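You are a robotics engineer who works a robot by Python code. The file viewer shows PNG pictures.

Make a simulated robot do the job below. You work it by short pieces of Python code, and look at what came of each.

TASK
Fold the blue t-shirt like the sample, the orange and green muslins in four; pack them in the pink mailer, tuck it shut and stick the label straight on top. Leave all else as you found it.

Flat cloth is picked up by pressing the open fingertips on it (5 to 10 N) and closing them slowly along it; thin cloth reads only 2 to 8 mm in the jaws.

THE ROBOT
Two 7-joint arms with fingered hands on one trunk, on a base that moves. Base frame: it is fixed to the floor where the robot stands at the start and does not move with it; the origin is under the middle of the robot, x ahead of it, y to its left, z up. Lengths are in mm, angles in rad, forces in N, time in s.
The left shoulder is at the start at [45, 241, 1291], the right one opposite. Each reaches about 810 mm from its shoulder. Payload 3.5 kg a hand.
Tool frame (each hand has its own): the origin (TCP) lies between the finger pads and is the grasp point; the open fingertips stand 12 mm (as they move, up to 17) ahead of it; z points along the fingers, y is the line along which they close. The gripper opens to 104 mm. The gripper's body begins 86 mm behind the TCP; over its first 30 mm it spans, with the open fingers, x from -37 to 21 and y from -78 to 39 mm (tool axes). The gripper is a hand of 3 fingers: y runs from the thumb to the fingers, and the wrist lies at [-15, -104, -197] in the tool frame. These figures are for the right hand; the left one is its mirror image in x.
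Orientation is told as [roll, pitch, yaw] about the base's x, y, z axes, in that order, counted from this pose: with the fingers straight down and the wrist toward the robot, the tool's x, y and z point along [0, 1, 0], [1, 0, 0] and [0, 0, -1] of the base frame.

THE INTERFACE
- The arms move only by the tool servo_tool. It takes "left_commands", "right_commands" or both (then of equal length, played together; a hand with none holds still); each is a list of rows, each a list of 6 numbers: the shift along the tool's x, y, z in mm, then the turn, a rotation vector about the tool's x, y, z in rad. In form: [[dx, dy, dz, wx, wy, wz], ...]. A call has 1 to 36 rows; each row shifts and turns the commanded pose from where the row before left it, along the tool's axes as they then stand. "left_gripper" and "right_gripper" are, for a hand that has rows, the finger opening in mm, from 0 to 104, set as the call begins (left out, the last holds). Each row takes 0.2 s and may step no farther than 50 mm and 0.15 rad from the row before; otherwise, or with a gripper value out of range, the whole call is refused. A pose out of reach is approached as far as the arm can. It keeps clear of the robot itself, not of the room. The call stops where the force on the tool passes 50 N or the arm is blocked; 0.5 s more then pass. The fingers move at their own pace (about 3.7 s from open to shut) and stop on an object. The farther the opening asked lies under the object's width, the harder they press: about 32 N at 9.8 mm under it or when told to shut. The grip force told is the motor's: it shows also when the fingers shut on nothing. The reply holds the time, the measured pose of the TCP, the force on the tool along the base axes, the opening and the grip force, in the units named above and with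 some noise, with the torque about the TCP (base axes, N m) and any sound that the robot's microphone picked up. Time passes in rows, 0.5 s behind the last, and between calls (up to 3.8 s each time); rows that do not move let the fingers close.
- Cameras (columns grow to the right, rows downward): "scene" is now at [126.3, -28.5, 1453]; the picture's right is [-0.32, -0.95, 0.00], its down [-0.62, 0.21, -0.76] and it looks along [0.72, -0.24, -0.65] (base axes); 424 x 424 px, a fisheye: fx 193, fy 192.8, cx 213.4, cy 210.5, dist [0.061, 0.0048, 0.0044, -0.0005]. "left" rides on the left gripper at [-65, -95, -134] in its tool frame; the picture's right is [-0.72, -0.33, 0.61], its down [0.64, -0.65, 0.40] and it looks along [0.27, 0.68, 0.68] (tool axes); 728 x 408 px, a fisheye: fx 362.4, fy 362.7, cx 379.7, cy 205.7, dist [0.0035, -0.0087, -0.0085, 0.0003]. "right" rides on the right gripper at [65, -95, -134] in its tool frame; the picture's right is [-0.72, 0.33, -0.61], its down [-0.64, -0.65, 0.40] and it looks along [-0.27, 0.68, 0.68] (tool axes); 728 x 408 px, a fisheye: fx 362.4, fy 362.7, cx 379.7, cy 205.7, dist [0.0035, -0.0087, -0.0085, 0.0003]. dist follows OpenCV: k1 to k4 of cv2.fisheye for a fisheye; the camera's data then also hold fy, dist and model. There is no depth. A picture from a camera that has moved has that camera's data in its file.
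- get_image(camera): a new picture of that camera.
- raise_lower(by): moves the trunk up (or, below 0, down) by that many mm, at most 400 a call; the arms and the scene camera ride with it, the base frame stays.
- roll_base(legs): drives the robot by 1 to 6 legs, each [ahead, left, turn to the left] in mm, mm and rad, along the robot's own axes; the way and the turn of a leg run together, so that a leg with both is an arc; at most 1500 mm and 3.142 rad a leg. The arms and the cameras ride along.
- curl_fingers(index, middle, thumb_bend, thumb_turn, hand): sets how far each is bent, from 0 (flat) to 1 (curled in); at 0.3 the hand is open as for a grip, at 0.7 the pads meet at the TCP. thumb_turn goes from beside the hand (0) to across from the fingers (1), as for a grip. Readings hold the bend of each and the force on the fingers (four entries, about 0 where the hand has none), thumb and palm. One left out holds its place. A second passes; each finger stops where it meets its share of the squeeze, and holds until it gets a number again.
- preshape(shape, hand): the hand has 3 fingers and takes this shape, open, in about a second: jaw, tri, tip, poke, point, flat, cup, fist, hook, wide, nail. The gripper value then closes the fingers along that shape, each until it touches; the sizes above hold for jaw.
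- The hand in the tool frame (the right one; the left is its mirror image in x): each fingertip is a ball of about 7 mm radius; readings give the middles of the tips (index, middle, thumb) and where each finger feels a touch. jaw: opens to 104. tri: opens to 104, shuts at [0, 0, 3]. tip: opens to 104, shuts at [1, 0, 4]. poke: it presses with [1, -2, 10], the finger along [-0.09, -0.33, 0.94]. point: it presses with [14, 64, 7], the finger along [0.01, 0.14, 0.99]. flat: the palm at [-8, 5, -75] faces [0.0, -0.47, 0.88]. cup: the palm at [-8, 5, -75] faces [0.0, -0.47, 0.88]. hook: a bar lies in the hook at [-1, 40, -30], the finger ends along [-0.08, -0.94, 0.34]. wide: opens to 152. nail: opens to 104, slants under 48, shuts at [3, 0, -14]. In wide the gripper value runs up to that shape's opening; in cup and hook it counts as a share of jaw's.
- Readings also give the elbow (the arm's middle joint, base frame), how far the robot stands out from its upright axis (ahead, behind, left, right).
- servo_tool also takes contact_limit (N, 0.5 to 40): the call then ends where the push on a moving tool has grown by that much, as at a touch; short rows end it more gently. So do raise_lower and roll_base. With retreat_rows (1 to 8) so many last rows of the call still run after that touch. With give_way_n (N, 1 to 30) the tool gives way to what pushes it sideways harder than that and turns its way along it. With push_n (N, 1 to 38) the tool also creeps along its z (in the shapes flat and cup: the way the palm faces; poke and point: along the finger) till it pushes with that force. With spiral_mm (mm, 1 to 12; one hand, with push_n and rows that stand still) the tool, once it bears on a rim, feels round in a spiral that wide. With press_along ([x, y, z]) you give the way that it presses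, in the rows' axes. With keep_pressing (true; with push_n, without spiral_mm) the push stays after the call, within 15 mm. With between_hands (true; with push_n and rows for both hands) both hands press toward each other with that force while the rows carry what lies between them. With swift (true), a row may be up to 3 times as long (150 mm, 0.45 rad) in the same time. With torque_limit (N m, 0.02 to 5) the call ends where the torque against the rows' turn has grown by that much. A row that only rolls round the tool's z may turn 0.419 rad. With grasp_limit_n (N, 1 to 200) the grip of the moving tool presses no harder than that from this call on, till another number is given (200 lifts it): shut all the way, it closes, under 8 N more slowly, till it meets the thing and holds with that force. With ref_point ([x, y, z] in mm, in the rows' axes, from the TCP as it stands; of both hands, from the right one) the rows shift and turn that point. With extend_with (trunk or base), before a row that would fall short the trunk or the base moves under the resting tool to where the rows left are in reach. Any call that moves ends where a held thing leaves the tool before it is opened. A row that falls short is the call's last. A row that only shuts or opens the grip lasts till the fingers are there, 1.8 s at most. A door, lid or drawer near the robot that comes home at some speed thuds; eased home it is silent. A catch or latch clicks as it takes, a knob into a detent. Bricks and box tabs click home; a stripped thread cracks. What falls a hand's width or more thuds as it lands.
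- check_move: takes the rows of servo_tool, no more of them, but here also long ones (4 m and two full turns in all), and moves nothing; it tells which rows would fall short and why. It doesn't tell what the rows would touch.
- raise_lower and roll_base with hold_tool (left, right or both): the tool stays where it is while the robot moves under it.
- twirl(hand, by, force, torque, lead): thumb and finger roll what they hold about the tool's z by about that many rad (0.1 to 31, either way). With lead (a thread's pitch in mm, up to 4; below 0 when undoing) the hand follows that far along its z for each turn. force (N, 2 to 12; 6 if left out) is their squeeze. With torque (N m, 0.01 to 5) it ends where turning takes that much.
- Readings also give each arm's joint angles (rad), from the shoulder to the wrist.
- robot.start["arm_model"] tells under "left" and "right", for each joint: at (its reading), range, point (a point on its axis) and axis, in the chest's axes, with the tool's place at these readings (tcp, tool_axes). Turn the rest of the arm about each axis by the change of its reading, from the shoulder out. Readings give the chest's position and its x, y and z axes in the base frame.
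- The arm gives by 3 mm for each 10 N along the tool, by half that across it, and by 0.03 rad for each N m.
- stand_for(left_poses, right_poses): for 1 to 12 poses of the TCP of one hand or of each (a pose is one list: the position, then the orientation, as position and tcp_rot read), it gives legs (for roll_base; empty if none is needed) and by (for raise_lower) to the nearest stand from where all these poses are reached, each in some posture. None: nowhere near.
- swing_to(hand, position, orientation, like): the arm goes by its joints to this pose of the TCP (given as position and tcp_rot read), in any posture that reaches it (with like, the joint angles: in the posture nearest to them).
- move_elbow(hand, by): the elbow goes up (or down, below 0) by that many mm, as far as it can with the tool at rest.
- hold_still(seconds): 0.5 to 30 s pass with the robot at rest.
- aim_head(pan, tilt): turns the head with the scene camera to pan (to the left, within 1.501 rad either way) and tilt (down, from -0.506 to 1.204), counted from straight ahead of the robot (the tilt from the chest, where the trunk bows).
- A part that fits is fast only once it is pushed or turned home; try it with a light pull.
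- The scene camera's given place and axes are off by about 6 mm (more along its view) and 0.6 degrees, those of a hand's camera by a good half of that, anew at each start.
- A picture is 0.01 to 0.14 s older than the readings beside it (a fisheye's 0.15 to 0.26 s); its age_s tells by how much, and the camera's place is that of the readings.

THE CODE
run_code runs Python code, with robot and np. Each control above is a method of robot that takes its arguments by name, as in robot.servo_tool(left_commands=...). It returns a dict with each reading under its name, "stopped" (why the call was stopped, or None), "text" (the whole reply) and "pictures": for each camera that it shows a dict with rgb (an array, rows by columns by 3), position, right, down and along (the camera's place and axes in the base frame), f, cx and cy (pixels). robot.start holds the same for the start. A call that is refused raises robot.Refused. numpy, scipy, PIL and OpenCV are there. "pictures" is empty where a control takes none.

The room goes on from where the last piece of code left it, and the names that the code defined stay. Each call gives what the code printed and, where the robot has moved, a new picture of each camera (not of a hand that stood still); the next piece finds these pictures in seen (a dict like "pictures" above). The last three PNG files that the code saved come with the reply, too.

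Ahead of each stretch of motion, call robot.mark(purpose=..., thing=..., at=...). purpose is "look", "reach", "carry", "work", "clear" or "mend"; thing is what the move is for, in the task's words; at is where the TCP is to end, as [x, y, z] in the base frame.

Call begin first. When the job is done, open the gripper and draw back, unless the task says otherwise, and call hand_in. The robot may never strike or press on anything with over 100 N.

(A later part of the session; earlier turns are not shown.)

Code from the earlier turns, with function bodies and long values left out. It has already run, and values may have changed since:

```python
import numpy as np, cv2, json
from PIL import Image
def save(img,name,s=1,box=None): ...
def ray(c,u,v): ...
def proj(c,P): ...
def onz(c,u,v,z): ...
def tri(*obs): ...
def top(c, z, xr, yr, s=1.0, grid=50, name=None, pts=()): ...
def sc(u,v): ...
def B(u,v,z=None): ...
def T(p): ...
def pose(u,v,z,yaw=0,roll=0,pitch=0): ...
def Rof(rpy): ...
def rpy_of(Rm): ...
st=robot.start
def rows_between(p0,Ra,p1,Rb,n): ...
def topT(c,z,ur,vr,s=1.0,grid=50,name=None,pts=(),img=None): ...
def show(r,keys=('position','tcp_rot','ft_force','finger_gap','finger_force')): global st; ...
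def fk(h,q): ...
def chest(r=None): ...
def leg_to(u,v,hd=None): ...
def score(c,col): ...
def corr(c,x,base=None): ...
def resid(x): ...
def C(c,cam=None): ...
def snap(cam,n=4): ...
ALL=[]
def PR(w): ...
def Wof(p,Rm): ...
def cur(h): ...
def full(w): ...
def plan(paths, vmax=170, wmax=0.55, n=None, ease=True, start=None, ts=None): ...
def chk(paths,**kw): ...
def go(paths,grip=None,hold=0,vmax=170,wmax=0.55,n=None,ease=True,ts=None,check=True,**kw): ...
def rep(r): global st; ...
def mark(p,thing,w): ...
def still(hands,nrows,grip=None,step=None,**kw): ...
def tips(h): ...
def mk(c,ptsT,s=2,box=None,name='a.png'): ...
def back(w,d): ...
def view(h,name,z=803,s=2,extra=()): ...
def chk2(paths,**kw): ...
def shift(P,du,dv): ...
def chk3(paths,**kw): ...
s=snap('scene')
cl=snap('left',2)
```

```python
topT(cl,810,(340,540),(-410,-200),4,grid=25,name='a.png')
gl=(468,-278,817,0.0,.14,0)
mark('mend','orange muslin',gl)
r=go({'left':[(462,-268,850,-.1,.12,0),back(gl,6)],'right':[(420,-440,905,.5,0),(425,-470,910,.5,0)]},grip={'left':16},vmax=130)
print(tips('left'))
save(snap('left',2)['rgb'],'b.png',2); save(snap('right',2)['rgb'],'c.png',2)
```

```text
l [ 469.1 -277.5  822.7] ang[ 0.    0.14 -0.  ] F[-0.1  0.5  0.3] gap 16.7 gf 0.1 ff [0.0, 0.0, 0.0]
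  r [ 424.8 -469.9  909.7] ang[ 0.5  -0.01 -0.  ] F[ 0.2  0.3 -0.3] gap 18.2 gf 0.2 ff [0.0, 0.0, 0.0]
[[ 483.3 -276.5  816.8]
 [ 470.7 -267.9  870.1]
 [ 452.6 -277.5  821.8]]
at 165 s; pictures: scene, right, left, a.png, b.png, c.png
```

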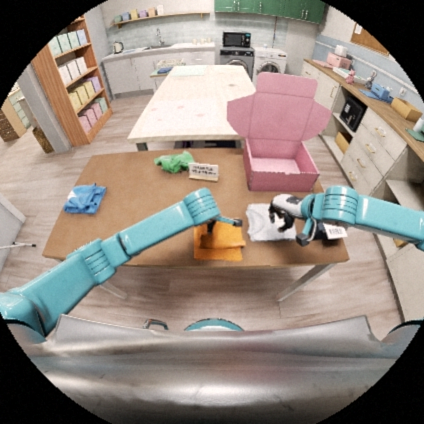

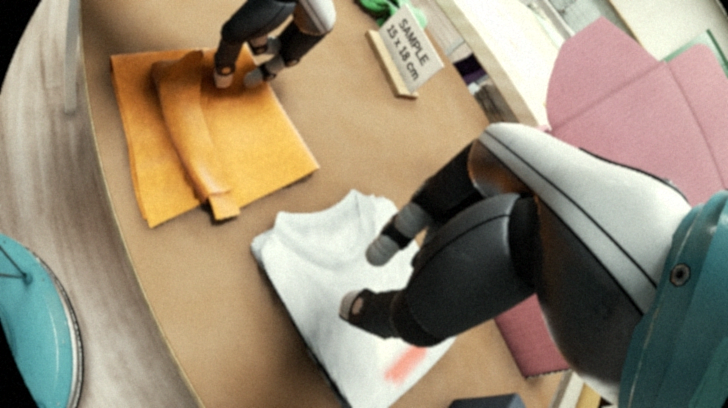

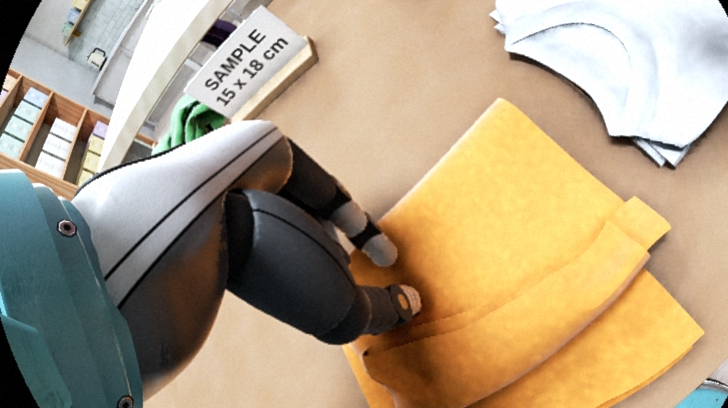

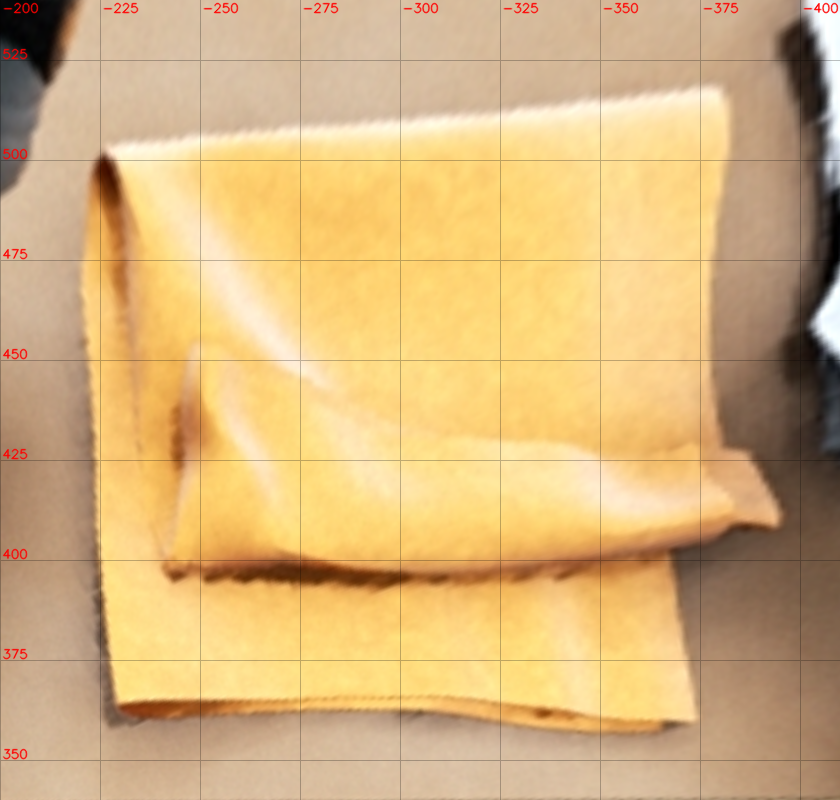

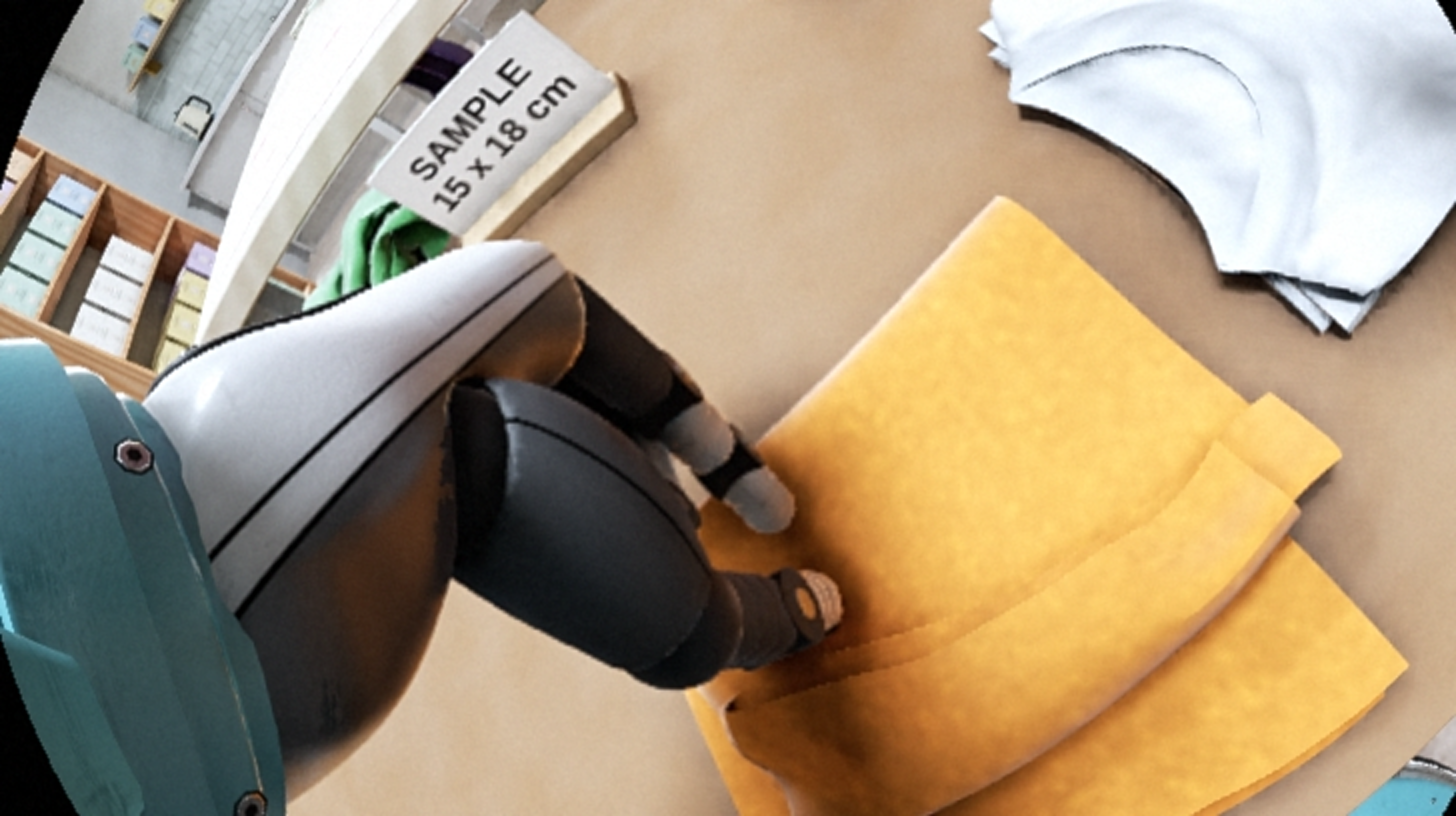

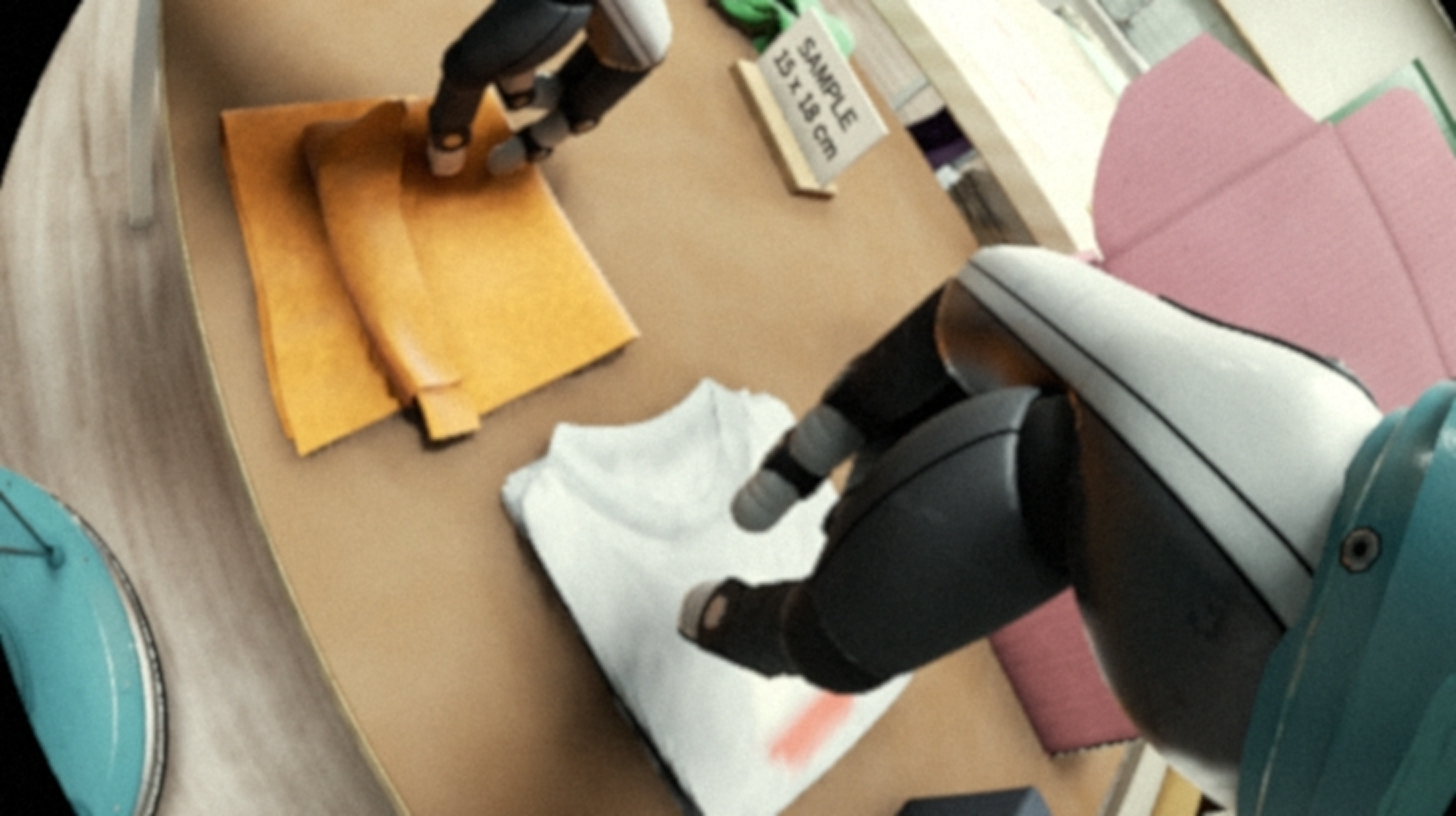

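```python
r=still(['left'],4,step={'left':[[0,0,3,0,0,0]]*2},push_n=3.5)
print(tips('left'))
r=still(['left'],12,grip={'left':82},step={'left':[[0,-2.9,-0.4,0,0,0]]*11},push_n=3.5)
print(tips('left'))
save(snap('left',2)['rgb'],'b.png',2); save(snap('right',2)['rgb'],'c.png',2)
```

```text
l [ 469.1 -277.9  815.5] ang[ 0.    0.13 -0.  ] F[-0.1  0.1  6.1] gap 17.9 gf 0.0 ff [0.1, 0.2, 0.0]
  r [ 424.5 -469.7  909.4] ang[ 0.5 -0.  -0. ] F[ 0.1  0.4 -0.1] gap 18.2 gf 0.1 ff [0.0, 0.1, 0.1]
[[ 482.5 -277.7  810.2]
 [ 470.4 -268.2  862.9]
 [ 452.6 -277.9  814.5]]
  l [ 437.  -277.5  819.8] ang[ 0.    0.14 -0.  ] F[0.9 0.5 3.1] gap 73.0 gf 0.7 ff [0.1, 0.0, 0.0]
  r [ 424.5 -469.7  909.5] ang[ 0.5 -0.  -0. ] F[ 0.5  0.4 -0.1] gap 18.2 gf 0.0 ff [0.0, 0.0, 0.1]
[[ 479.3 -277.3  810.1]
 [ 440.5 -268.7  869.5]
 [ 396.  -277.5  822.6]]
at 169 s; pictures: scene, left, b.png, c.png
```

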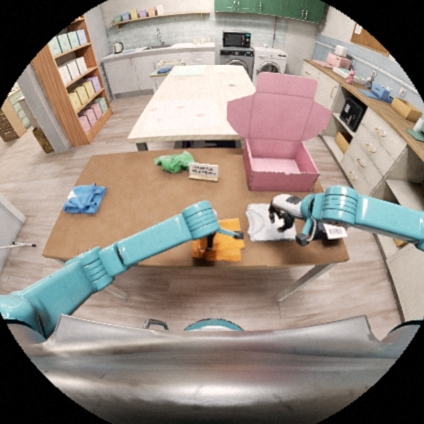

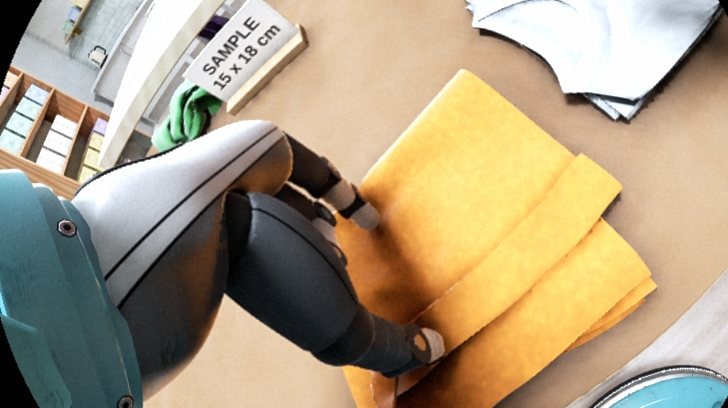

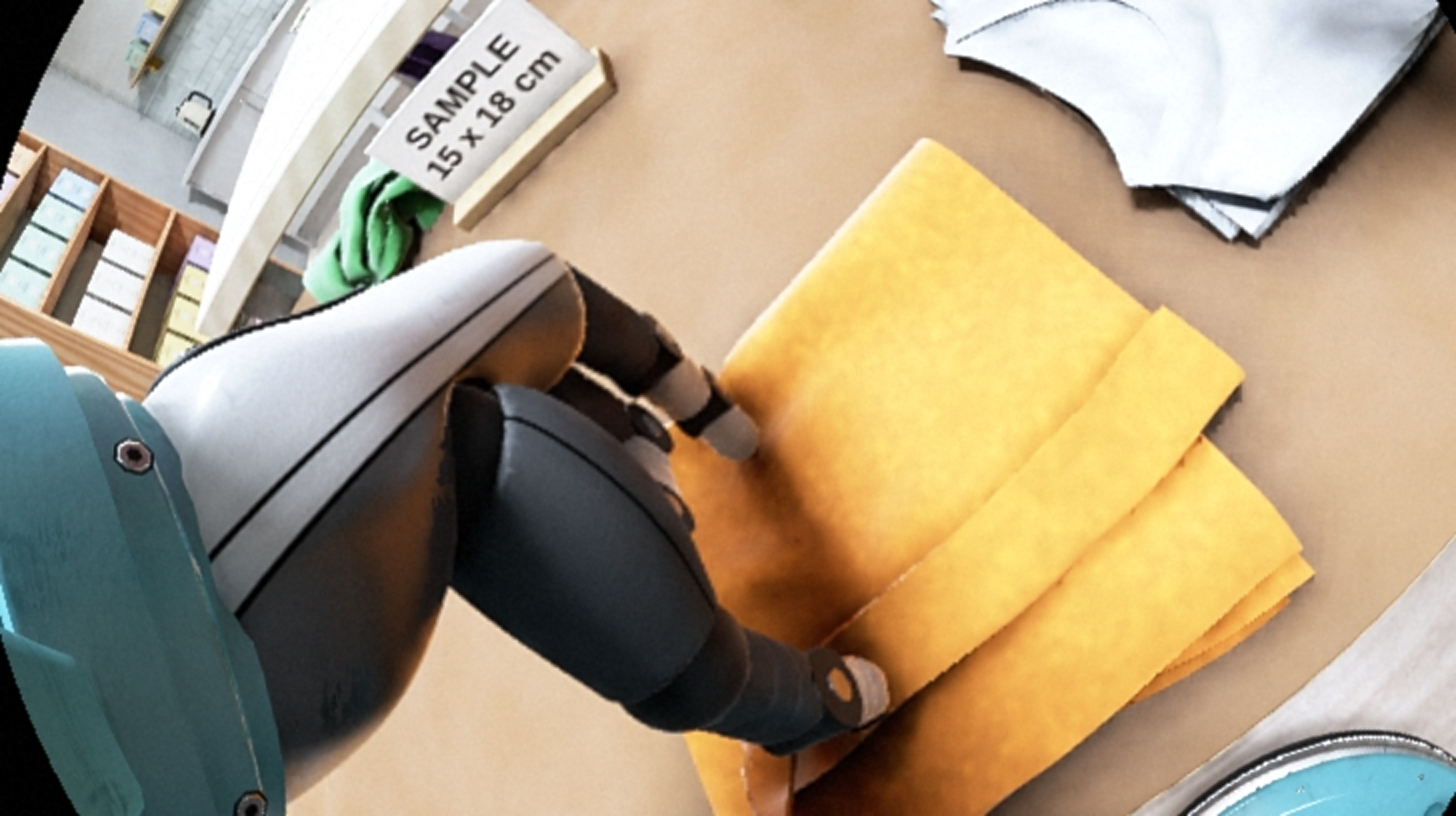

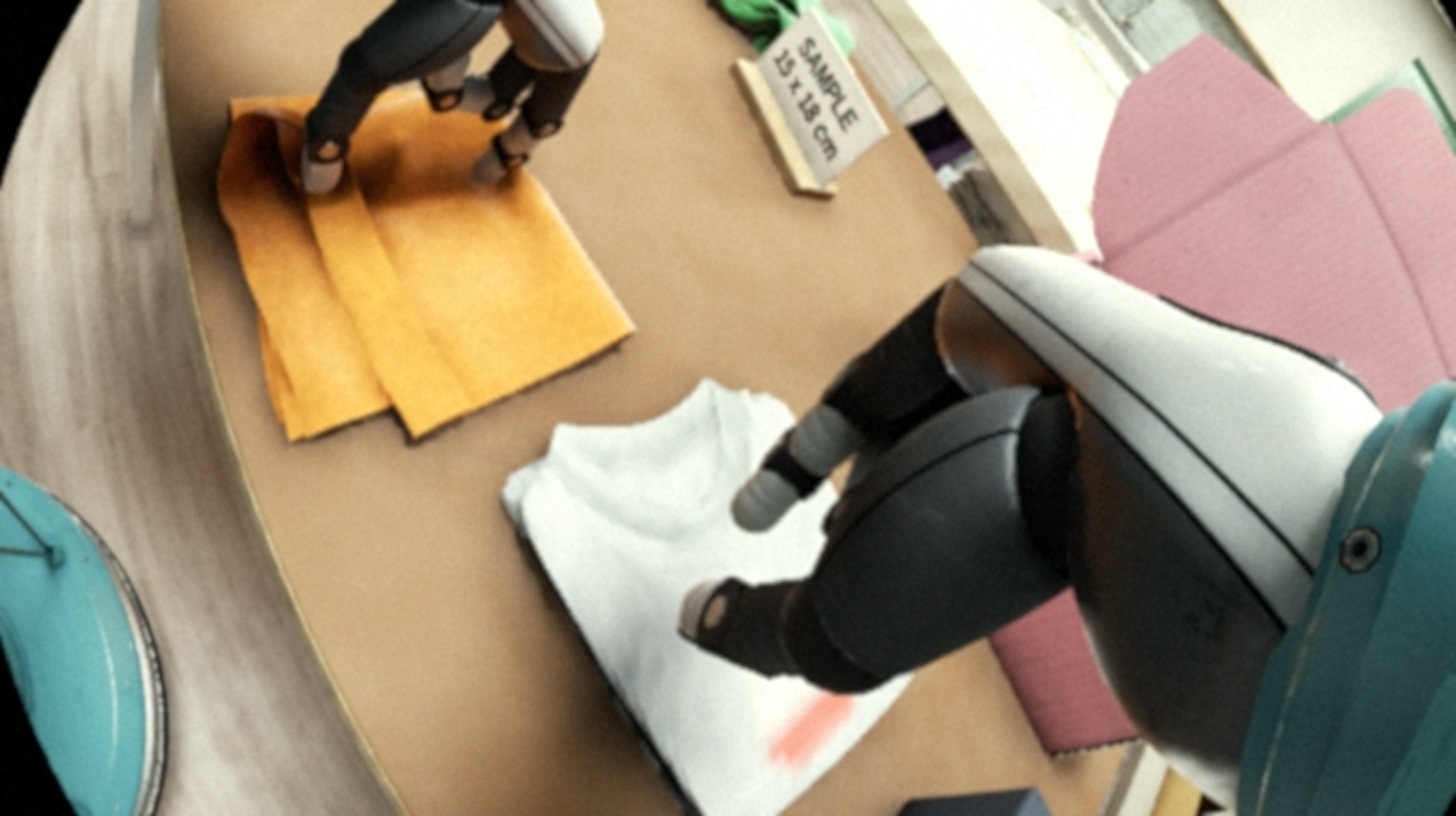

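```python
cl=C(ALL[-2]); topT(cl,808,(340,540),(-410,-200),4,grid=25,name='a.png')
gl=(452,-296,815.5,0.0,.07,0)
mark('mend','orange muslin',gl)
r=go({'left':[(440,-280,835,0,.12,0),(450,-294,832,0,.08,0),back(gl,7)]},grip={'left':36},ts=[.4,.6,.4])
print(tips('left'))
cl=view('left','b.png',807)
```

```text
STOPPED: stopped in row 4 (left hand): the held thing left the tool; the commanded pose is now the measured one
  l [ 440.1 -280.6  834. ] ang[-0.    0.12  0.  ] F[-0.4  1.   0. ] gap 36.9 gf 0.1 ff [0.0, 0.0, 0.0]
  r [ 424.6 -469.8  909.5] ang[ 0.5 -0.  -0. ] F[ 0.6  0.3 -0.2] gap 18.2 gf 0.0 ff [0.0, 0.0, 0.1]
[[ 462.6 -281.6  828.4]
 [ 442.1 -271.1  881.7]
 [ 416.  -280.8  834.4]]
left lands [[460.8, -281.6, 807.0], [413.5, -280.8, 807.0]]
at 171 s; pictures: scene, left, a.png, b.png
```

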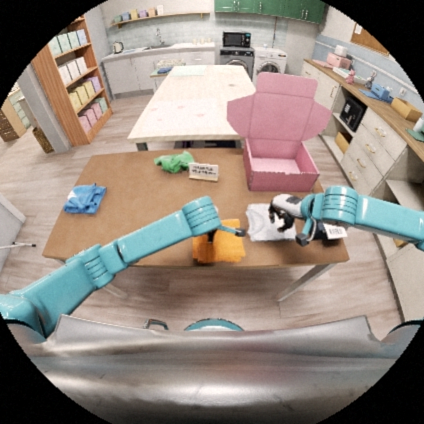

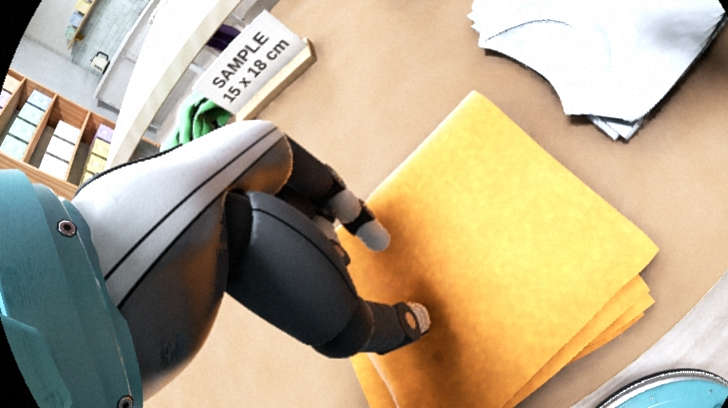

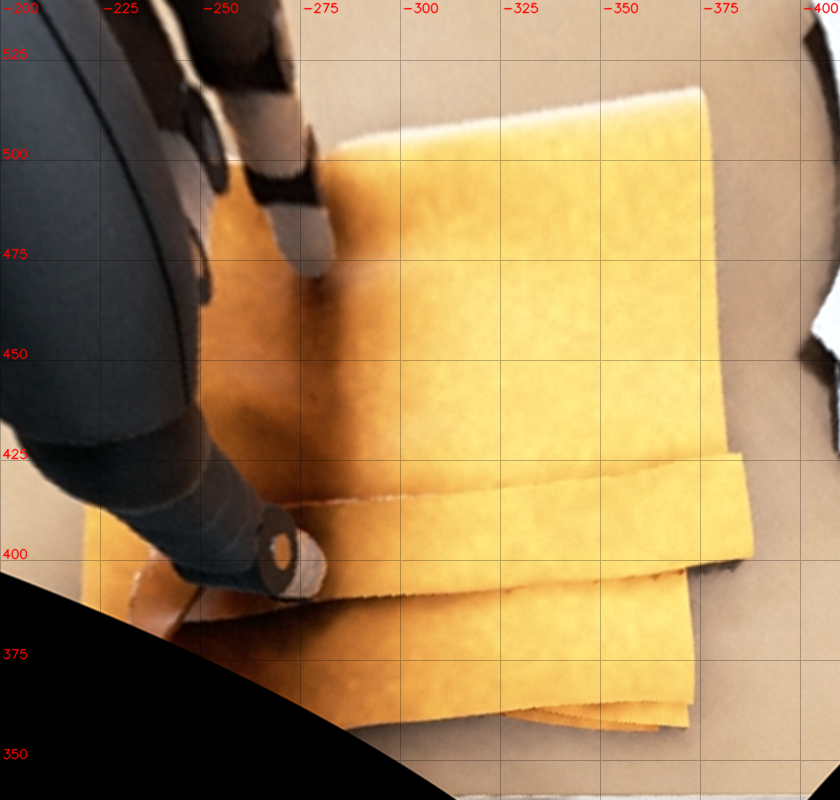

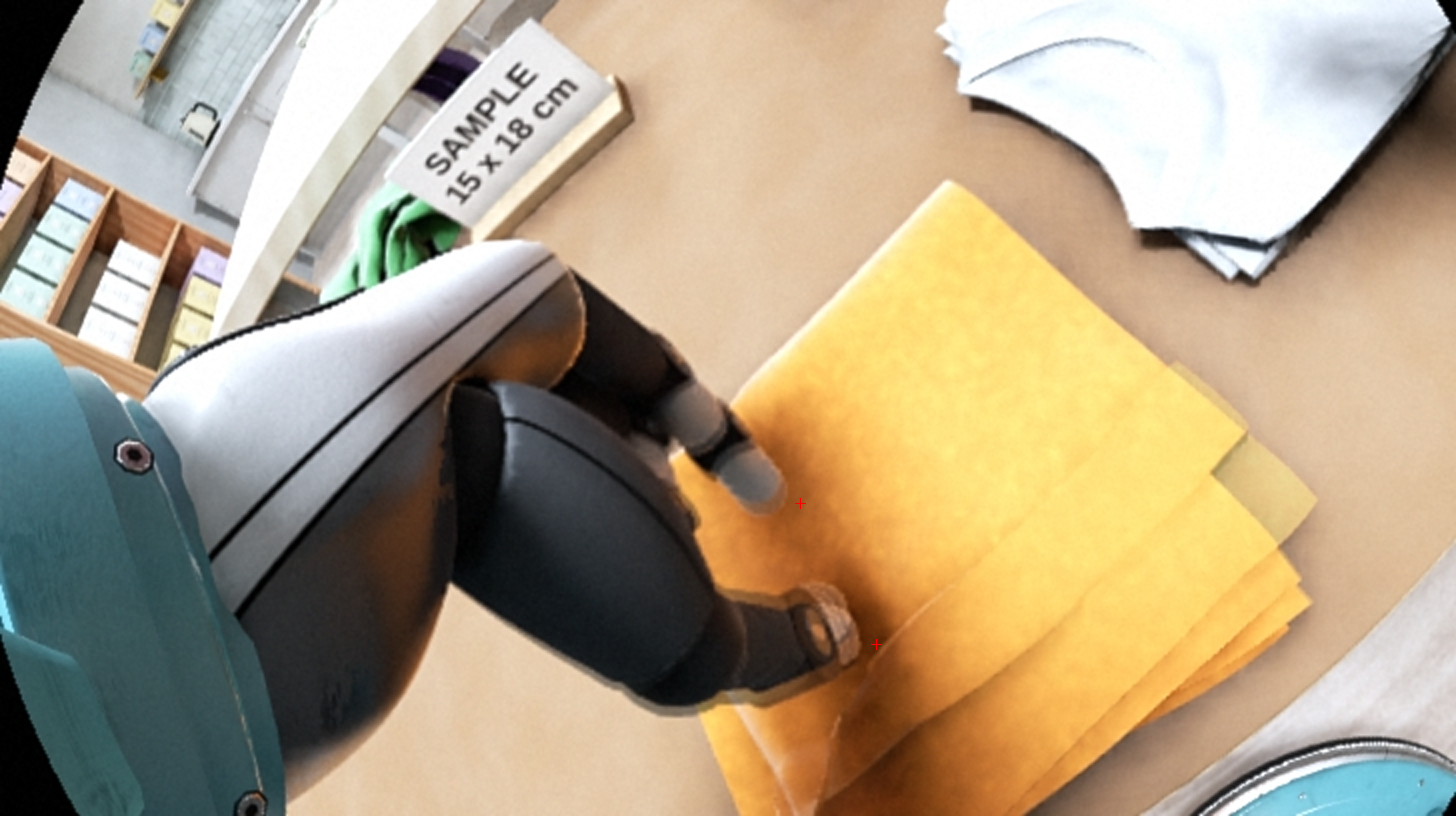

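```python
cl=snap('left',3); cr=snap('right',3)
a=topT(cl,808,(330,540),(-410,-200),3.5,grid=25); b=topT(cr,808,(330,540),(-410,-200),3.5,grid=25); Image.fromarray(np.hstack([a,b])).save('a.png')
# list of stored views that see the green heap
ims=[]
for i,c in enumerate(ALL):
    if c['cam']=='scene': continue
    cc=C(c); uv=proj(cc,np.array([B(830,-110,820),B(860,0,802),B(800,-210,815)])); H,W=c['rgb'].shape[:2]
    if (uv>5).all() and (uv[:,0]<W-5).all() and (uv[:,1]<H-5).all():
        d=np.linalg.norm(np.array(cc['position'])-B(830,-110,820)); sm=score(c,'green'); n=(sm[max(0,int(uv[:,1].min())-30):int(uv[:,1].max())+30,max(0,int(uv[:,0].min())-30):int(uv[:,0].max())+30]>0.06).sum()
        ims.append((n,i,d,T(cc['position']).round()))
ims.sort(key=lambda x:-x[0]); print(ims[:8])
tiles=[]
for n,i,d,p in ims[:6]:
    cc=C(ALL[i]); 
    # rectified look-at view
    pos=np.array(cc['position']); tg=B(825,-110,815); al=(tg-pos)/np.linalg.norm(tg-pos); rt=np.cross(al,[0,0,1]); rt/=np.linalg.norm(rt); dn=np.cross(al,rt)
    g=np.linspace(-130,130,500); X,Y=np.meshgrid(g,g); Pw=tg+X[...,None]*rt+Y[...,None]*dn
    uv=proj(cc,Pw).astype(np.float32); t=cv2.remap(cc['rgb'],uv[...,0],uv[...,1],cv2.INTER_CUBIC); cv2.putText(t,f'{i} {p}',(5,15),0,.5,(255,0,0),1); tiles.append(t)
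Image.fromarray(np.vstack([np.hstack(tiles[:3]),np.hstack(tiles[3:6])])).save('b.png')
```

```text
[(np.int64(7078), 53, np.float64(453.1993242190898), array([ 606.,  236., 1007.])), (np.int64(6769), 51, np.float64(465.43650560049736), array([ 606.,  248., 1016.])), (np.int64(4902), 71, np.float64(551.9222076508947), array([ 391., -414.,  960.])), (np.int64(4085), 48, np.float64(568.9082427932749), array([ 608.,  350., 1071.])), (np.int64(4080), 19, np.float64(506.4702290473554), array([611., 327., 952.])), (np.int64(4025), 14, np.float64(507.25772553292273), array([611., 327., 955.])), (np.int64(4023), 32, np.float64(568.6159321750789), array([ 567.,  345., 1037.])), (np.int64(3571), 36, np.float64(577.1843498369049), array([622., 410., 961.]))]
at 171 s; pictures: a.png, b.png
```

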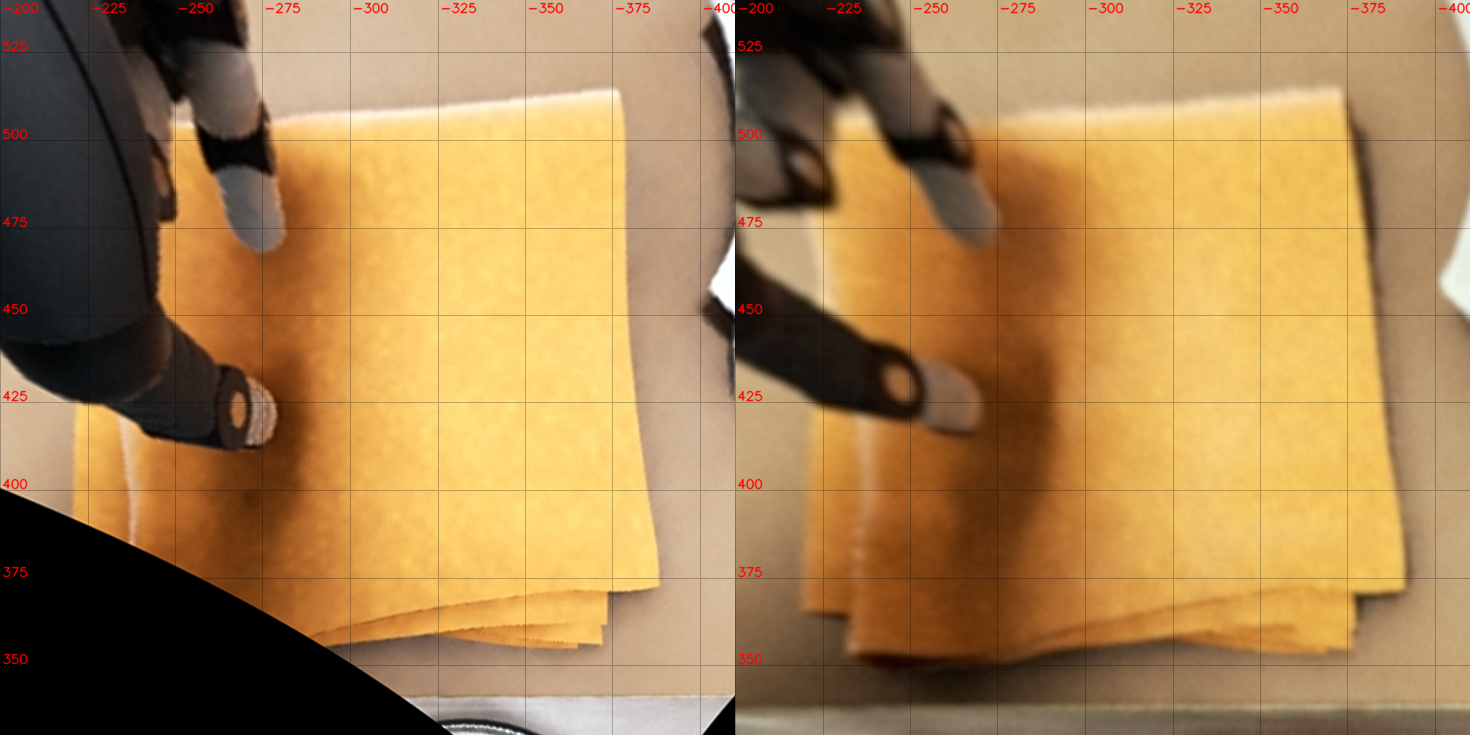

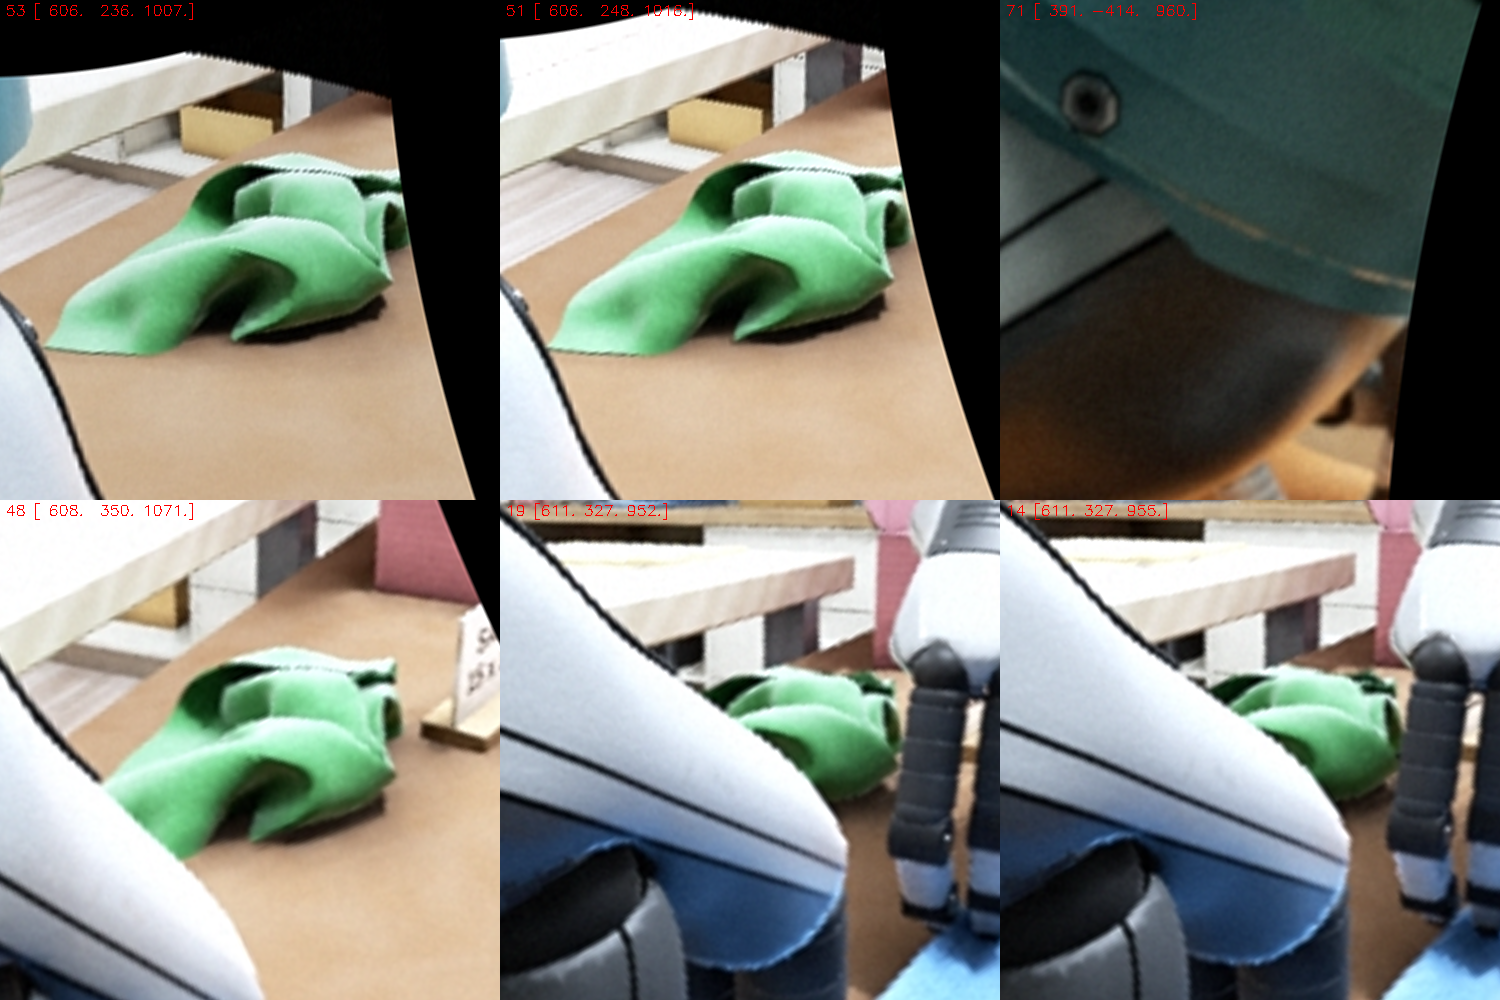

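```python
u0,v0=T(st['robot x, y, heading'])[:2]; print(u0,v0)
for U0,V0 in [(155,-30),(155,-70),(155,-110)]:
    Lp=[(800,-22,900,0),(846,-22,812,0),(830,-10,950,0,-.3),(720,20,1150,-.3,-.7),(620,20,1240,-.4,-.9)]
    print(U0,V0,chk3({'left':shift(Lp,u0-U0,v0-V0)}))
```

```text
0.8875309489969823 -289.33140563861116
155 -30 ['left rows 10, 11 at [689.1, -281.3, 820.8, 0.0, 0.0, 0.0] the arm is stretched 27.0 mm and 0.0 rad']
155 -70 ['left rows 10, 11, 27 at [688.5, -241.3, 822.8, 0.0, 0.0, 0.0] the arm is stretched 3.0 mm and 0.0 rad']
155 -110 ['left rows 26, 27 at [475.6, -159.3, 1233.0, -0.4, -0.9, 0.0] joint 4 at its end (1 is at the  18.0 mm and 0.035 rad']
at 171 s; pictures: scene
```

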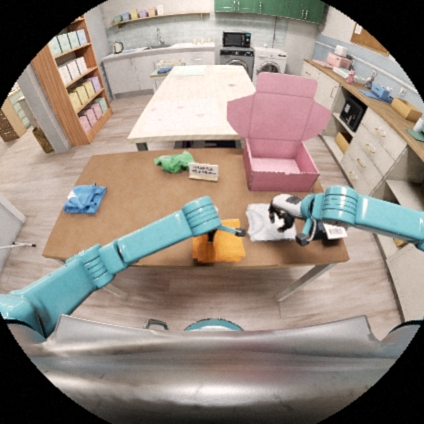

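```python
mark('reach','green muslin',(846,-22,826))
r=go({'left':[(470,-275,870,0,0),(540,-235,905,0,0)]},grip={'left':24},vmax=170)
r=rep(robot.roll_base(legs=[leg_to(152,-108)])); print(T(st['robot x, y, heading']))
gl=(845,-22,812.5,0,0,0)
r=go({'left':[(815,-25,880,0,0),(835,-22,850,0,0)]},vmax=170)
cl=view('left','b.png',803); topT(cl,803,(780,920),(-120,40),5,grid=25,name='a.png')
s=snap('scene'); topT(s,806,(320,950),(-400,400),1.5,name='c.png')
```

```text
l [ 539.6 -235.2  905.4] ang[0. 0. 0.] F[-1.   0.2  0.8] gap 23.2 gf 0.1 ff [0.0, 0.0, 0.0]
  r [ 424.5 -469.7  909.5] ang[ 0.5 -0.  -0. ] F[ 0.3  0.3 -0.3] gap 18.2 gf 0.0 ff [0.1, 0.0, 0.1]
  l [697.4 -56.9 905.2] ang[-0.01  0.    0.  ] F[-0.5  0.2 -0.2] gap 23.2 gf 0.0 ff [0.0, 0.0, 0.0]
  r [ 579.8 -290.3  909.3] ang[ 0.49 -0.   -0.  ] F[ 0.2  0.2 -0.4] gap 18.2 gf 0.0 ff [0.0, 0.0, 0.0]
[ 162.978  -109.6115    0.364 ]
  l [834. -22. 850.] ang[-0.  0.  0.] F[-0.4  0.5  0.1] gap 23.2 gf 0.0 ff [0.1, 0.0, 0.1]
  r [ 579.9 -290.2  909.4] ang[ 0.49 -0.   -0.  ] F[ 0.   0.1 -0.3] gap 18.2 gf 0.1 ff [0.0, 0.0, 0.0]
left lands [[853.5, -21.8, 803.0], [814.2, -21.9, 803.0]]
at 177 s; pictures: scene, right, left, b.png, a.png, c.png
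```

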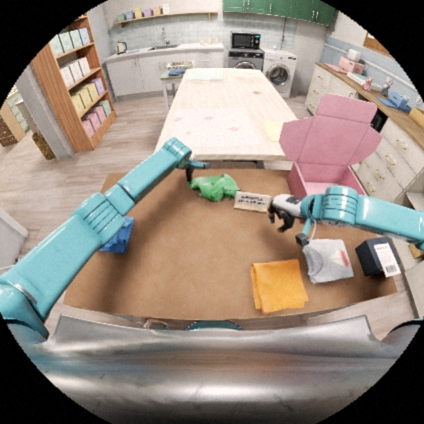

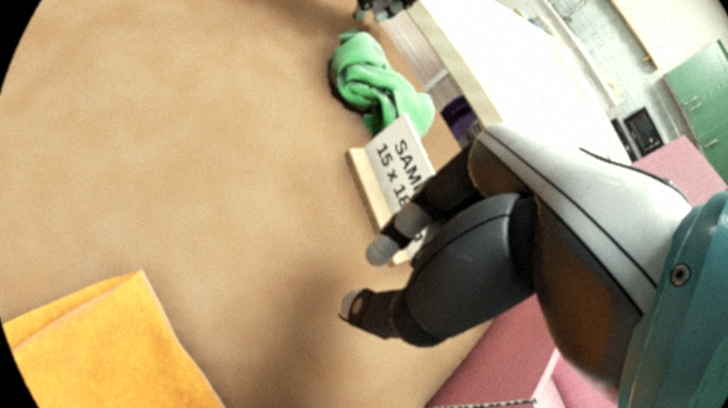

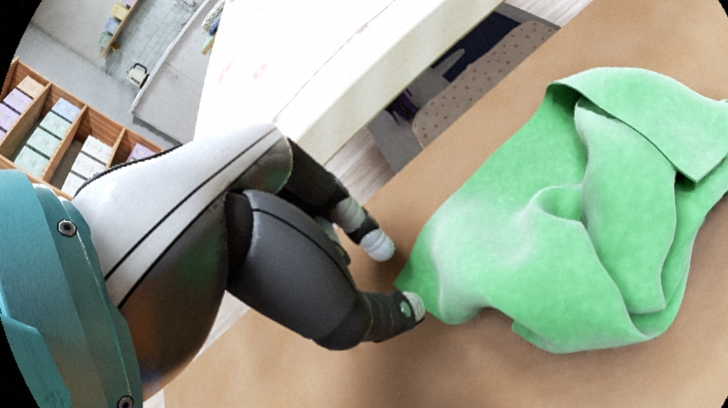

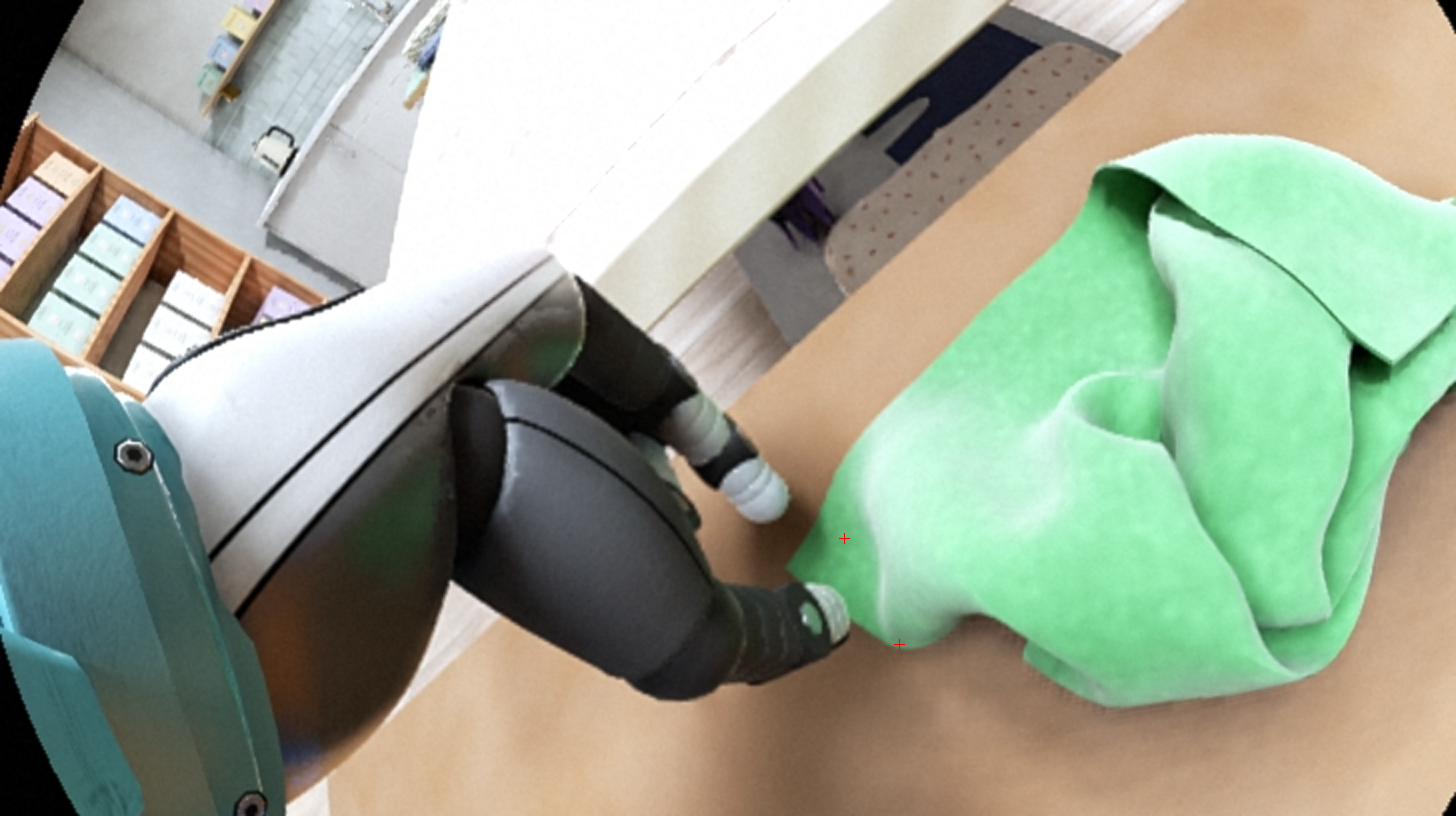

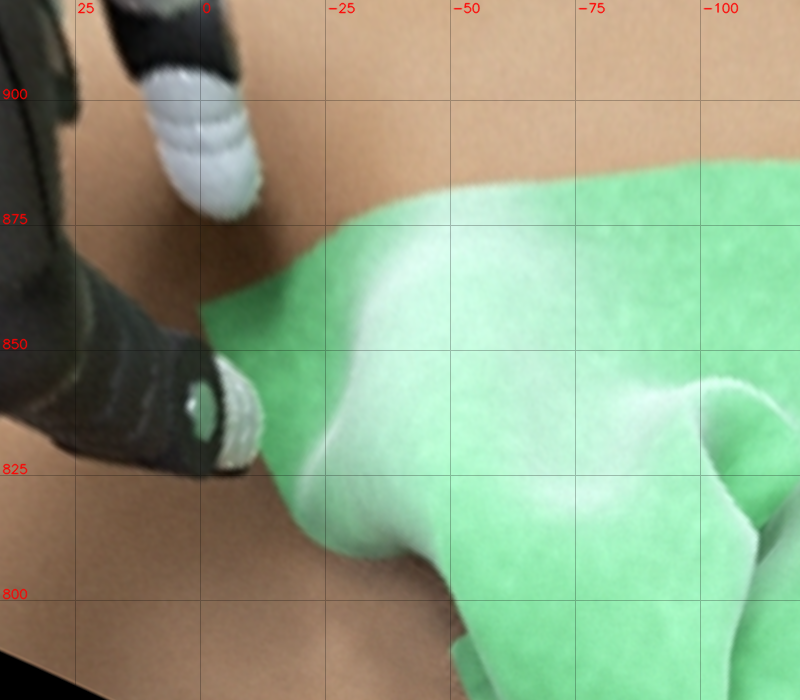

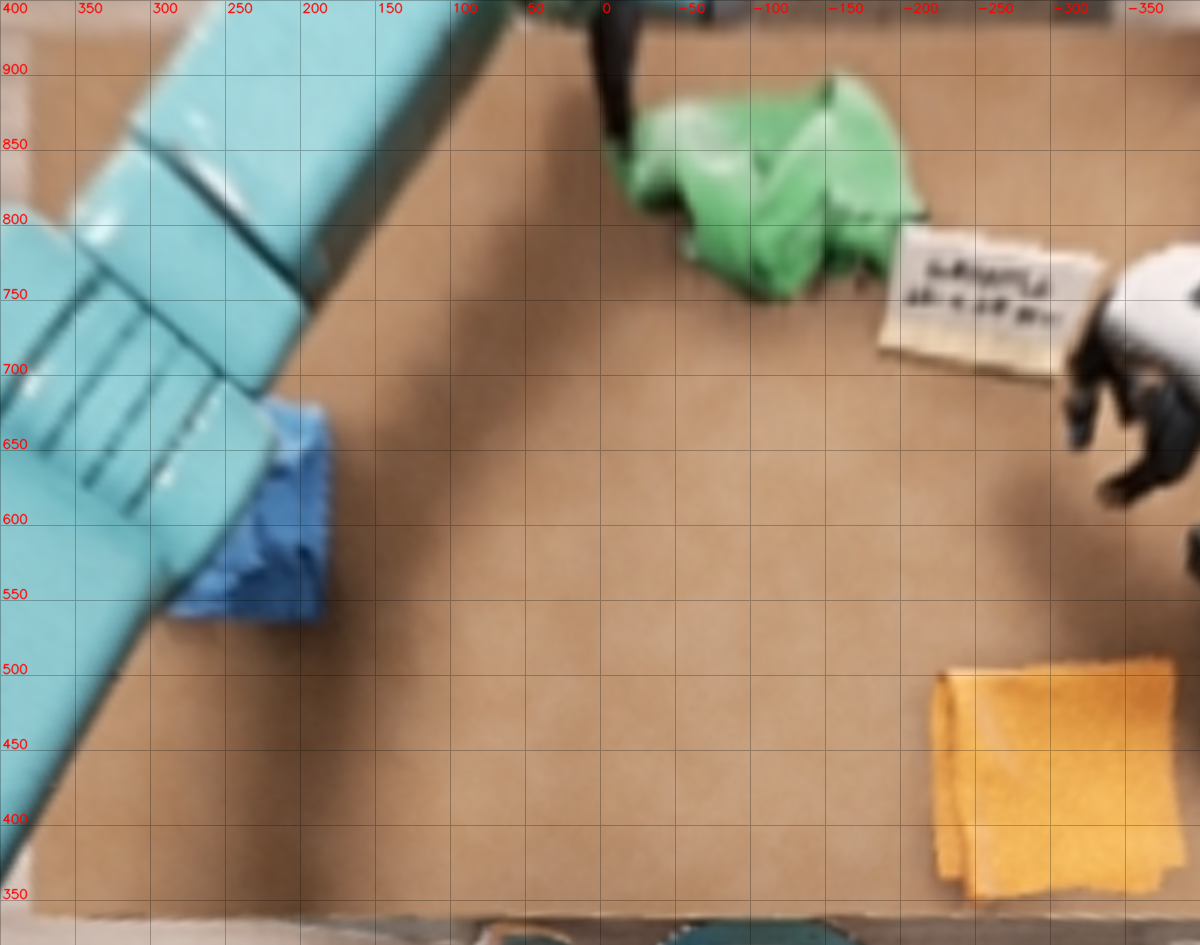

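```python
gl=(845,-20,812.5,0,0,0)
mark('reach','green muslin',gl)
r=go({'left':[back(gl,10)]},vmax=90)
r=still(['left'],6,step={'left':[[0,0,3,0,0,0]]},push_n=6)
r=still(['left'],7,grip={'left':0},push_n=6,grasp_limit_n=13)
print(st['left_fingertips'])
save(snap('left',2)['rgb'],'b.png',2)
```

```text
l [845.7 -20.3 823. ] ang[-0.  0.  0.] F[-0.3  0.8 -0.6] gap 23.2 gf 0.1 ff [0.0, 0.1, 0.0]
  r [ 579.9 -290.   909.5] ang[ 0.49 -0.   -0.  ] F[ 0.3  0.2 -0.4] gap 18.2 gf 0.1 ff [0.1, 0.0, 0.0]
  l [846.4 -21.1 812.3] ang[-0. -0. -0.] F[-0.7  1.6  6.4] gap 26.6 gf 2.2 ff [0.0, 0.0, 0.0]
  r [ 579.4 -290.2  909.5] ang[ 0.49 -0.01 -0.  ] F[ 0.2  0.2 -0.2] gap 18.2 gf 0.1 ff [0.0, 0.0, 0.0]
  l [846.4 -21.4 810.8] ang[-0. -0. -0.] F[-0.   1.   5.2] gap 11.0 gf 12.8 ff [0.1, 0.0, 0.0]
  r [ 579.5 -290.3  909.5] ang[ 0.49 -0.01 -0.  ] F[-0.1  0.1 -0.3] gap 18.2 gf 0.0 ff [0.0, 0.1, 0.0]
[[-1.3, 6.9, 3.2], [7.3, -2.2, -57.3], [-0.5, -8.8, 0.5]]
at 182 s; pictures: scene, left, b.png
```

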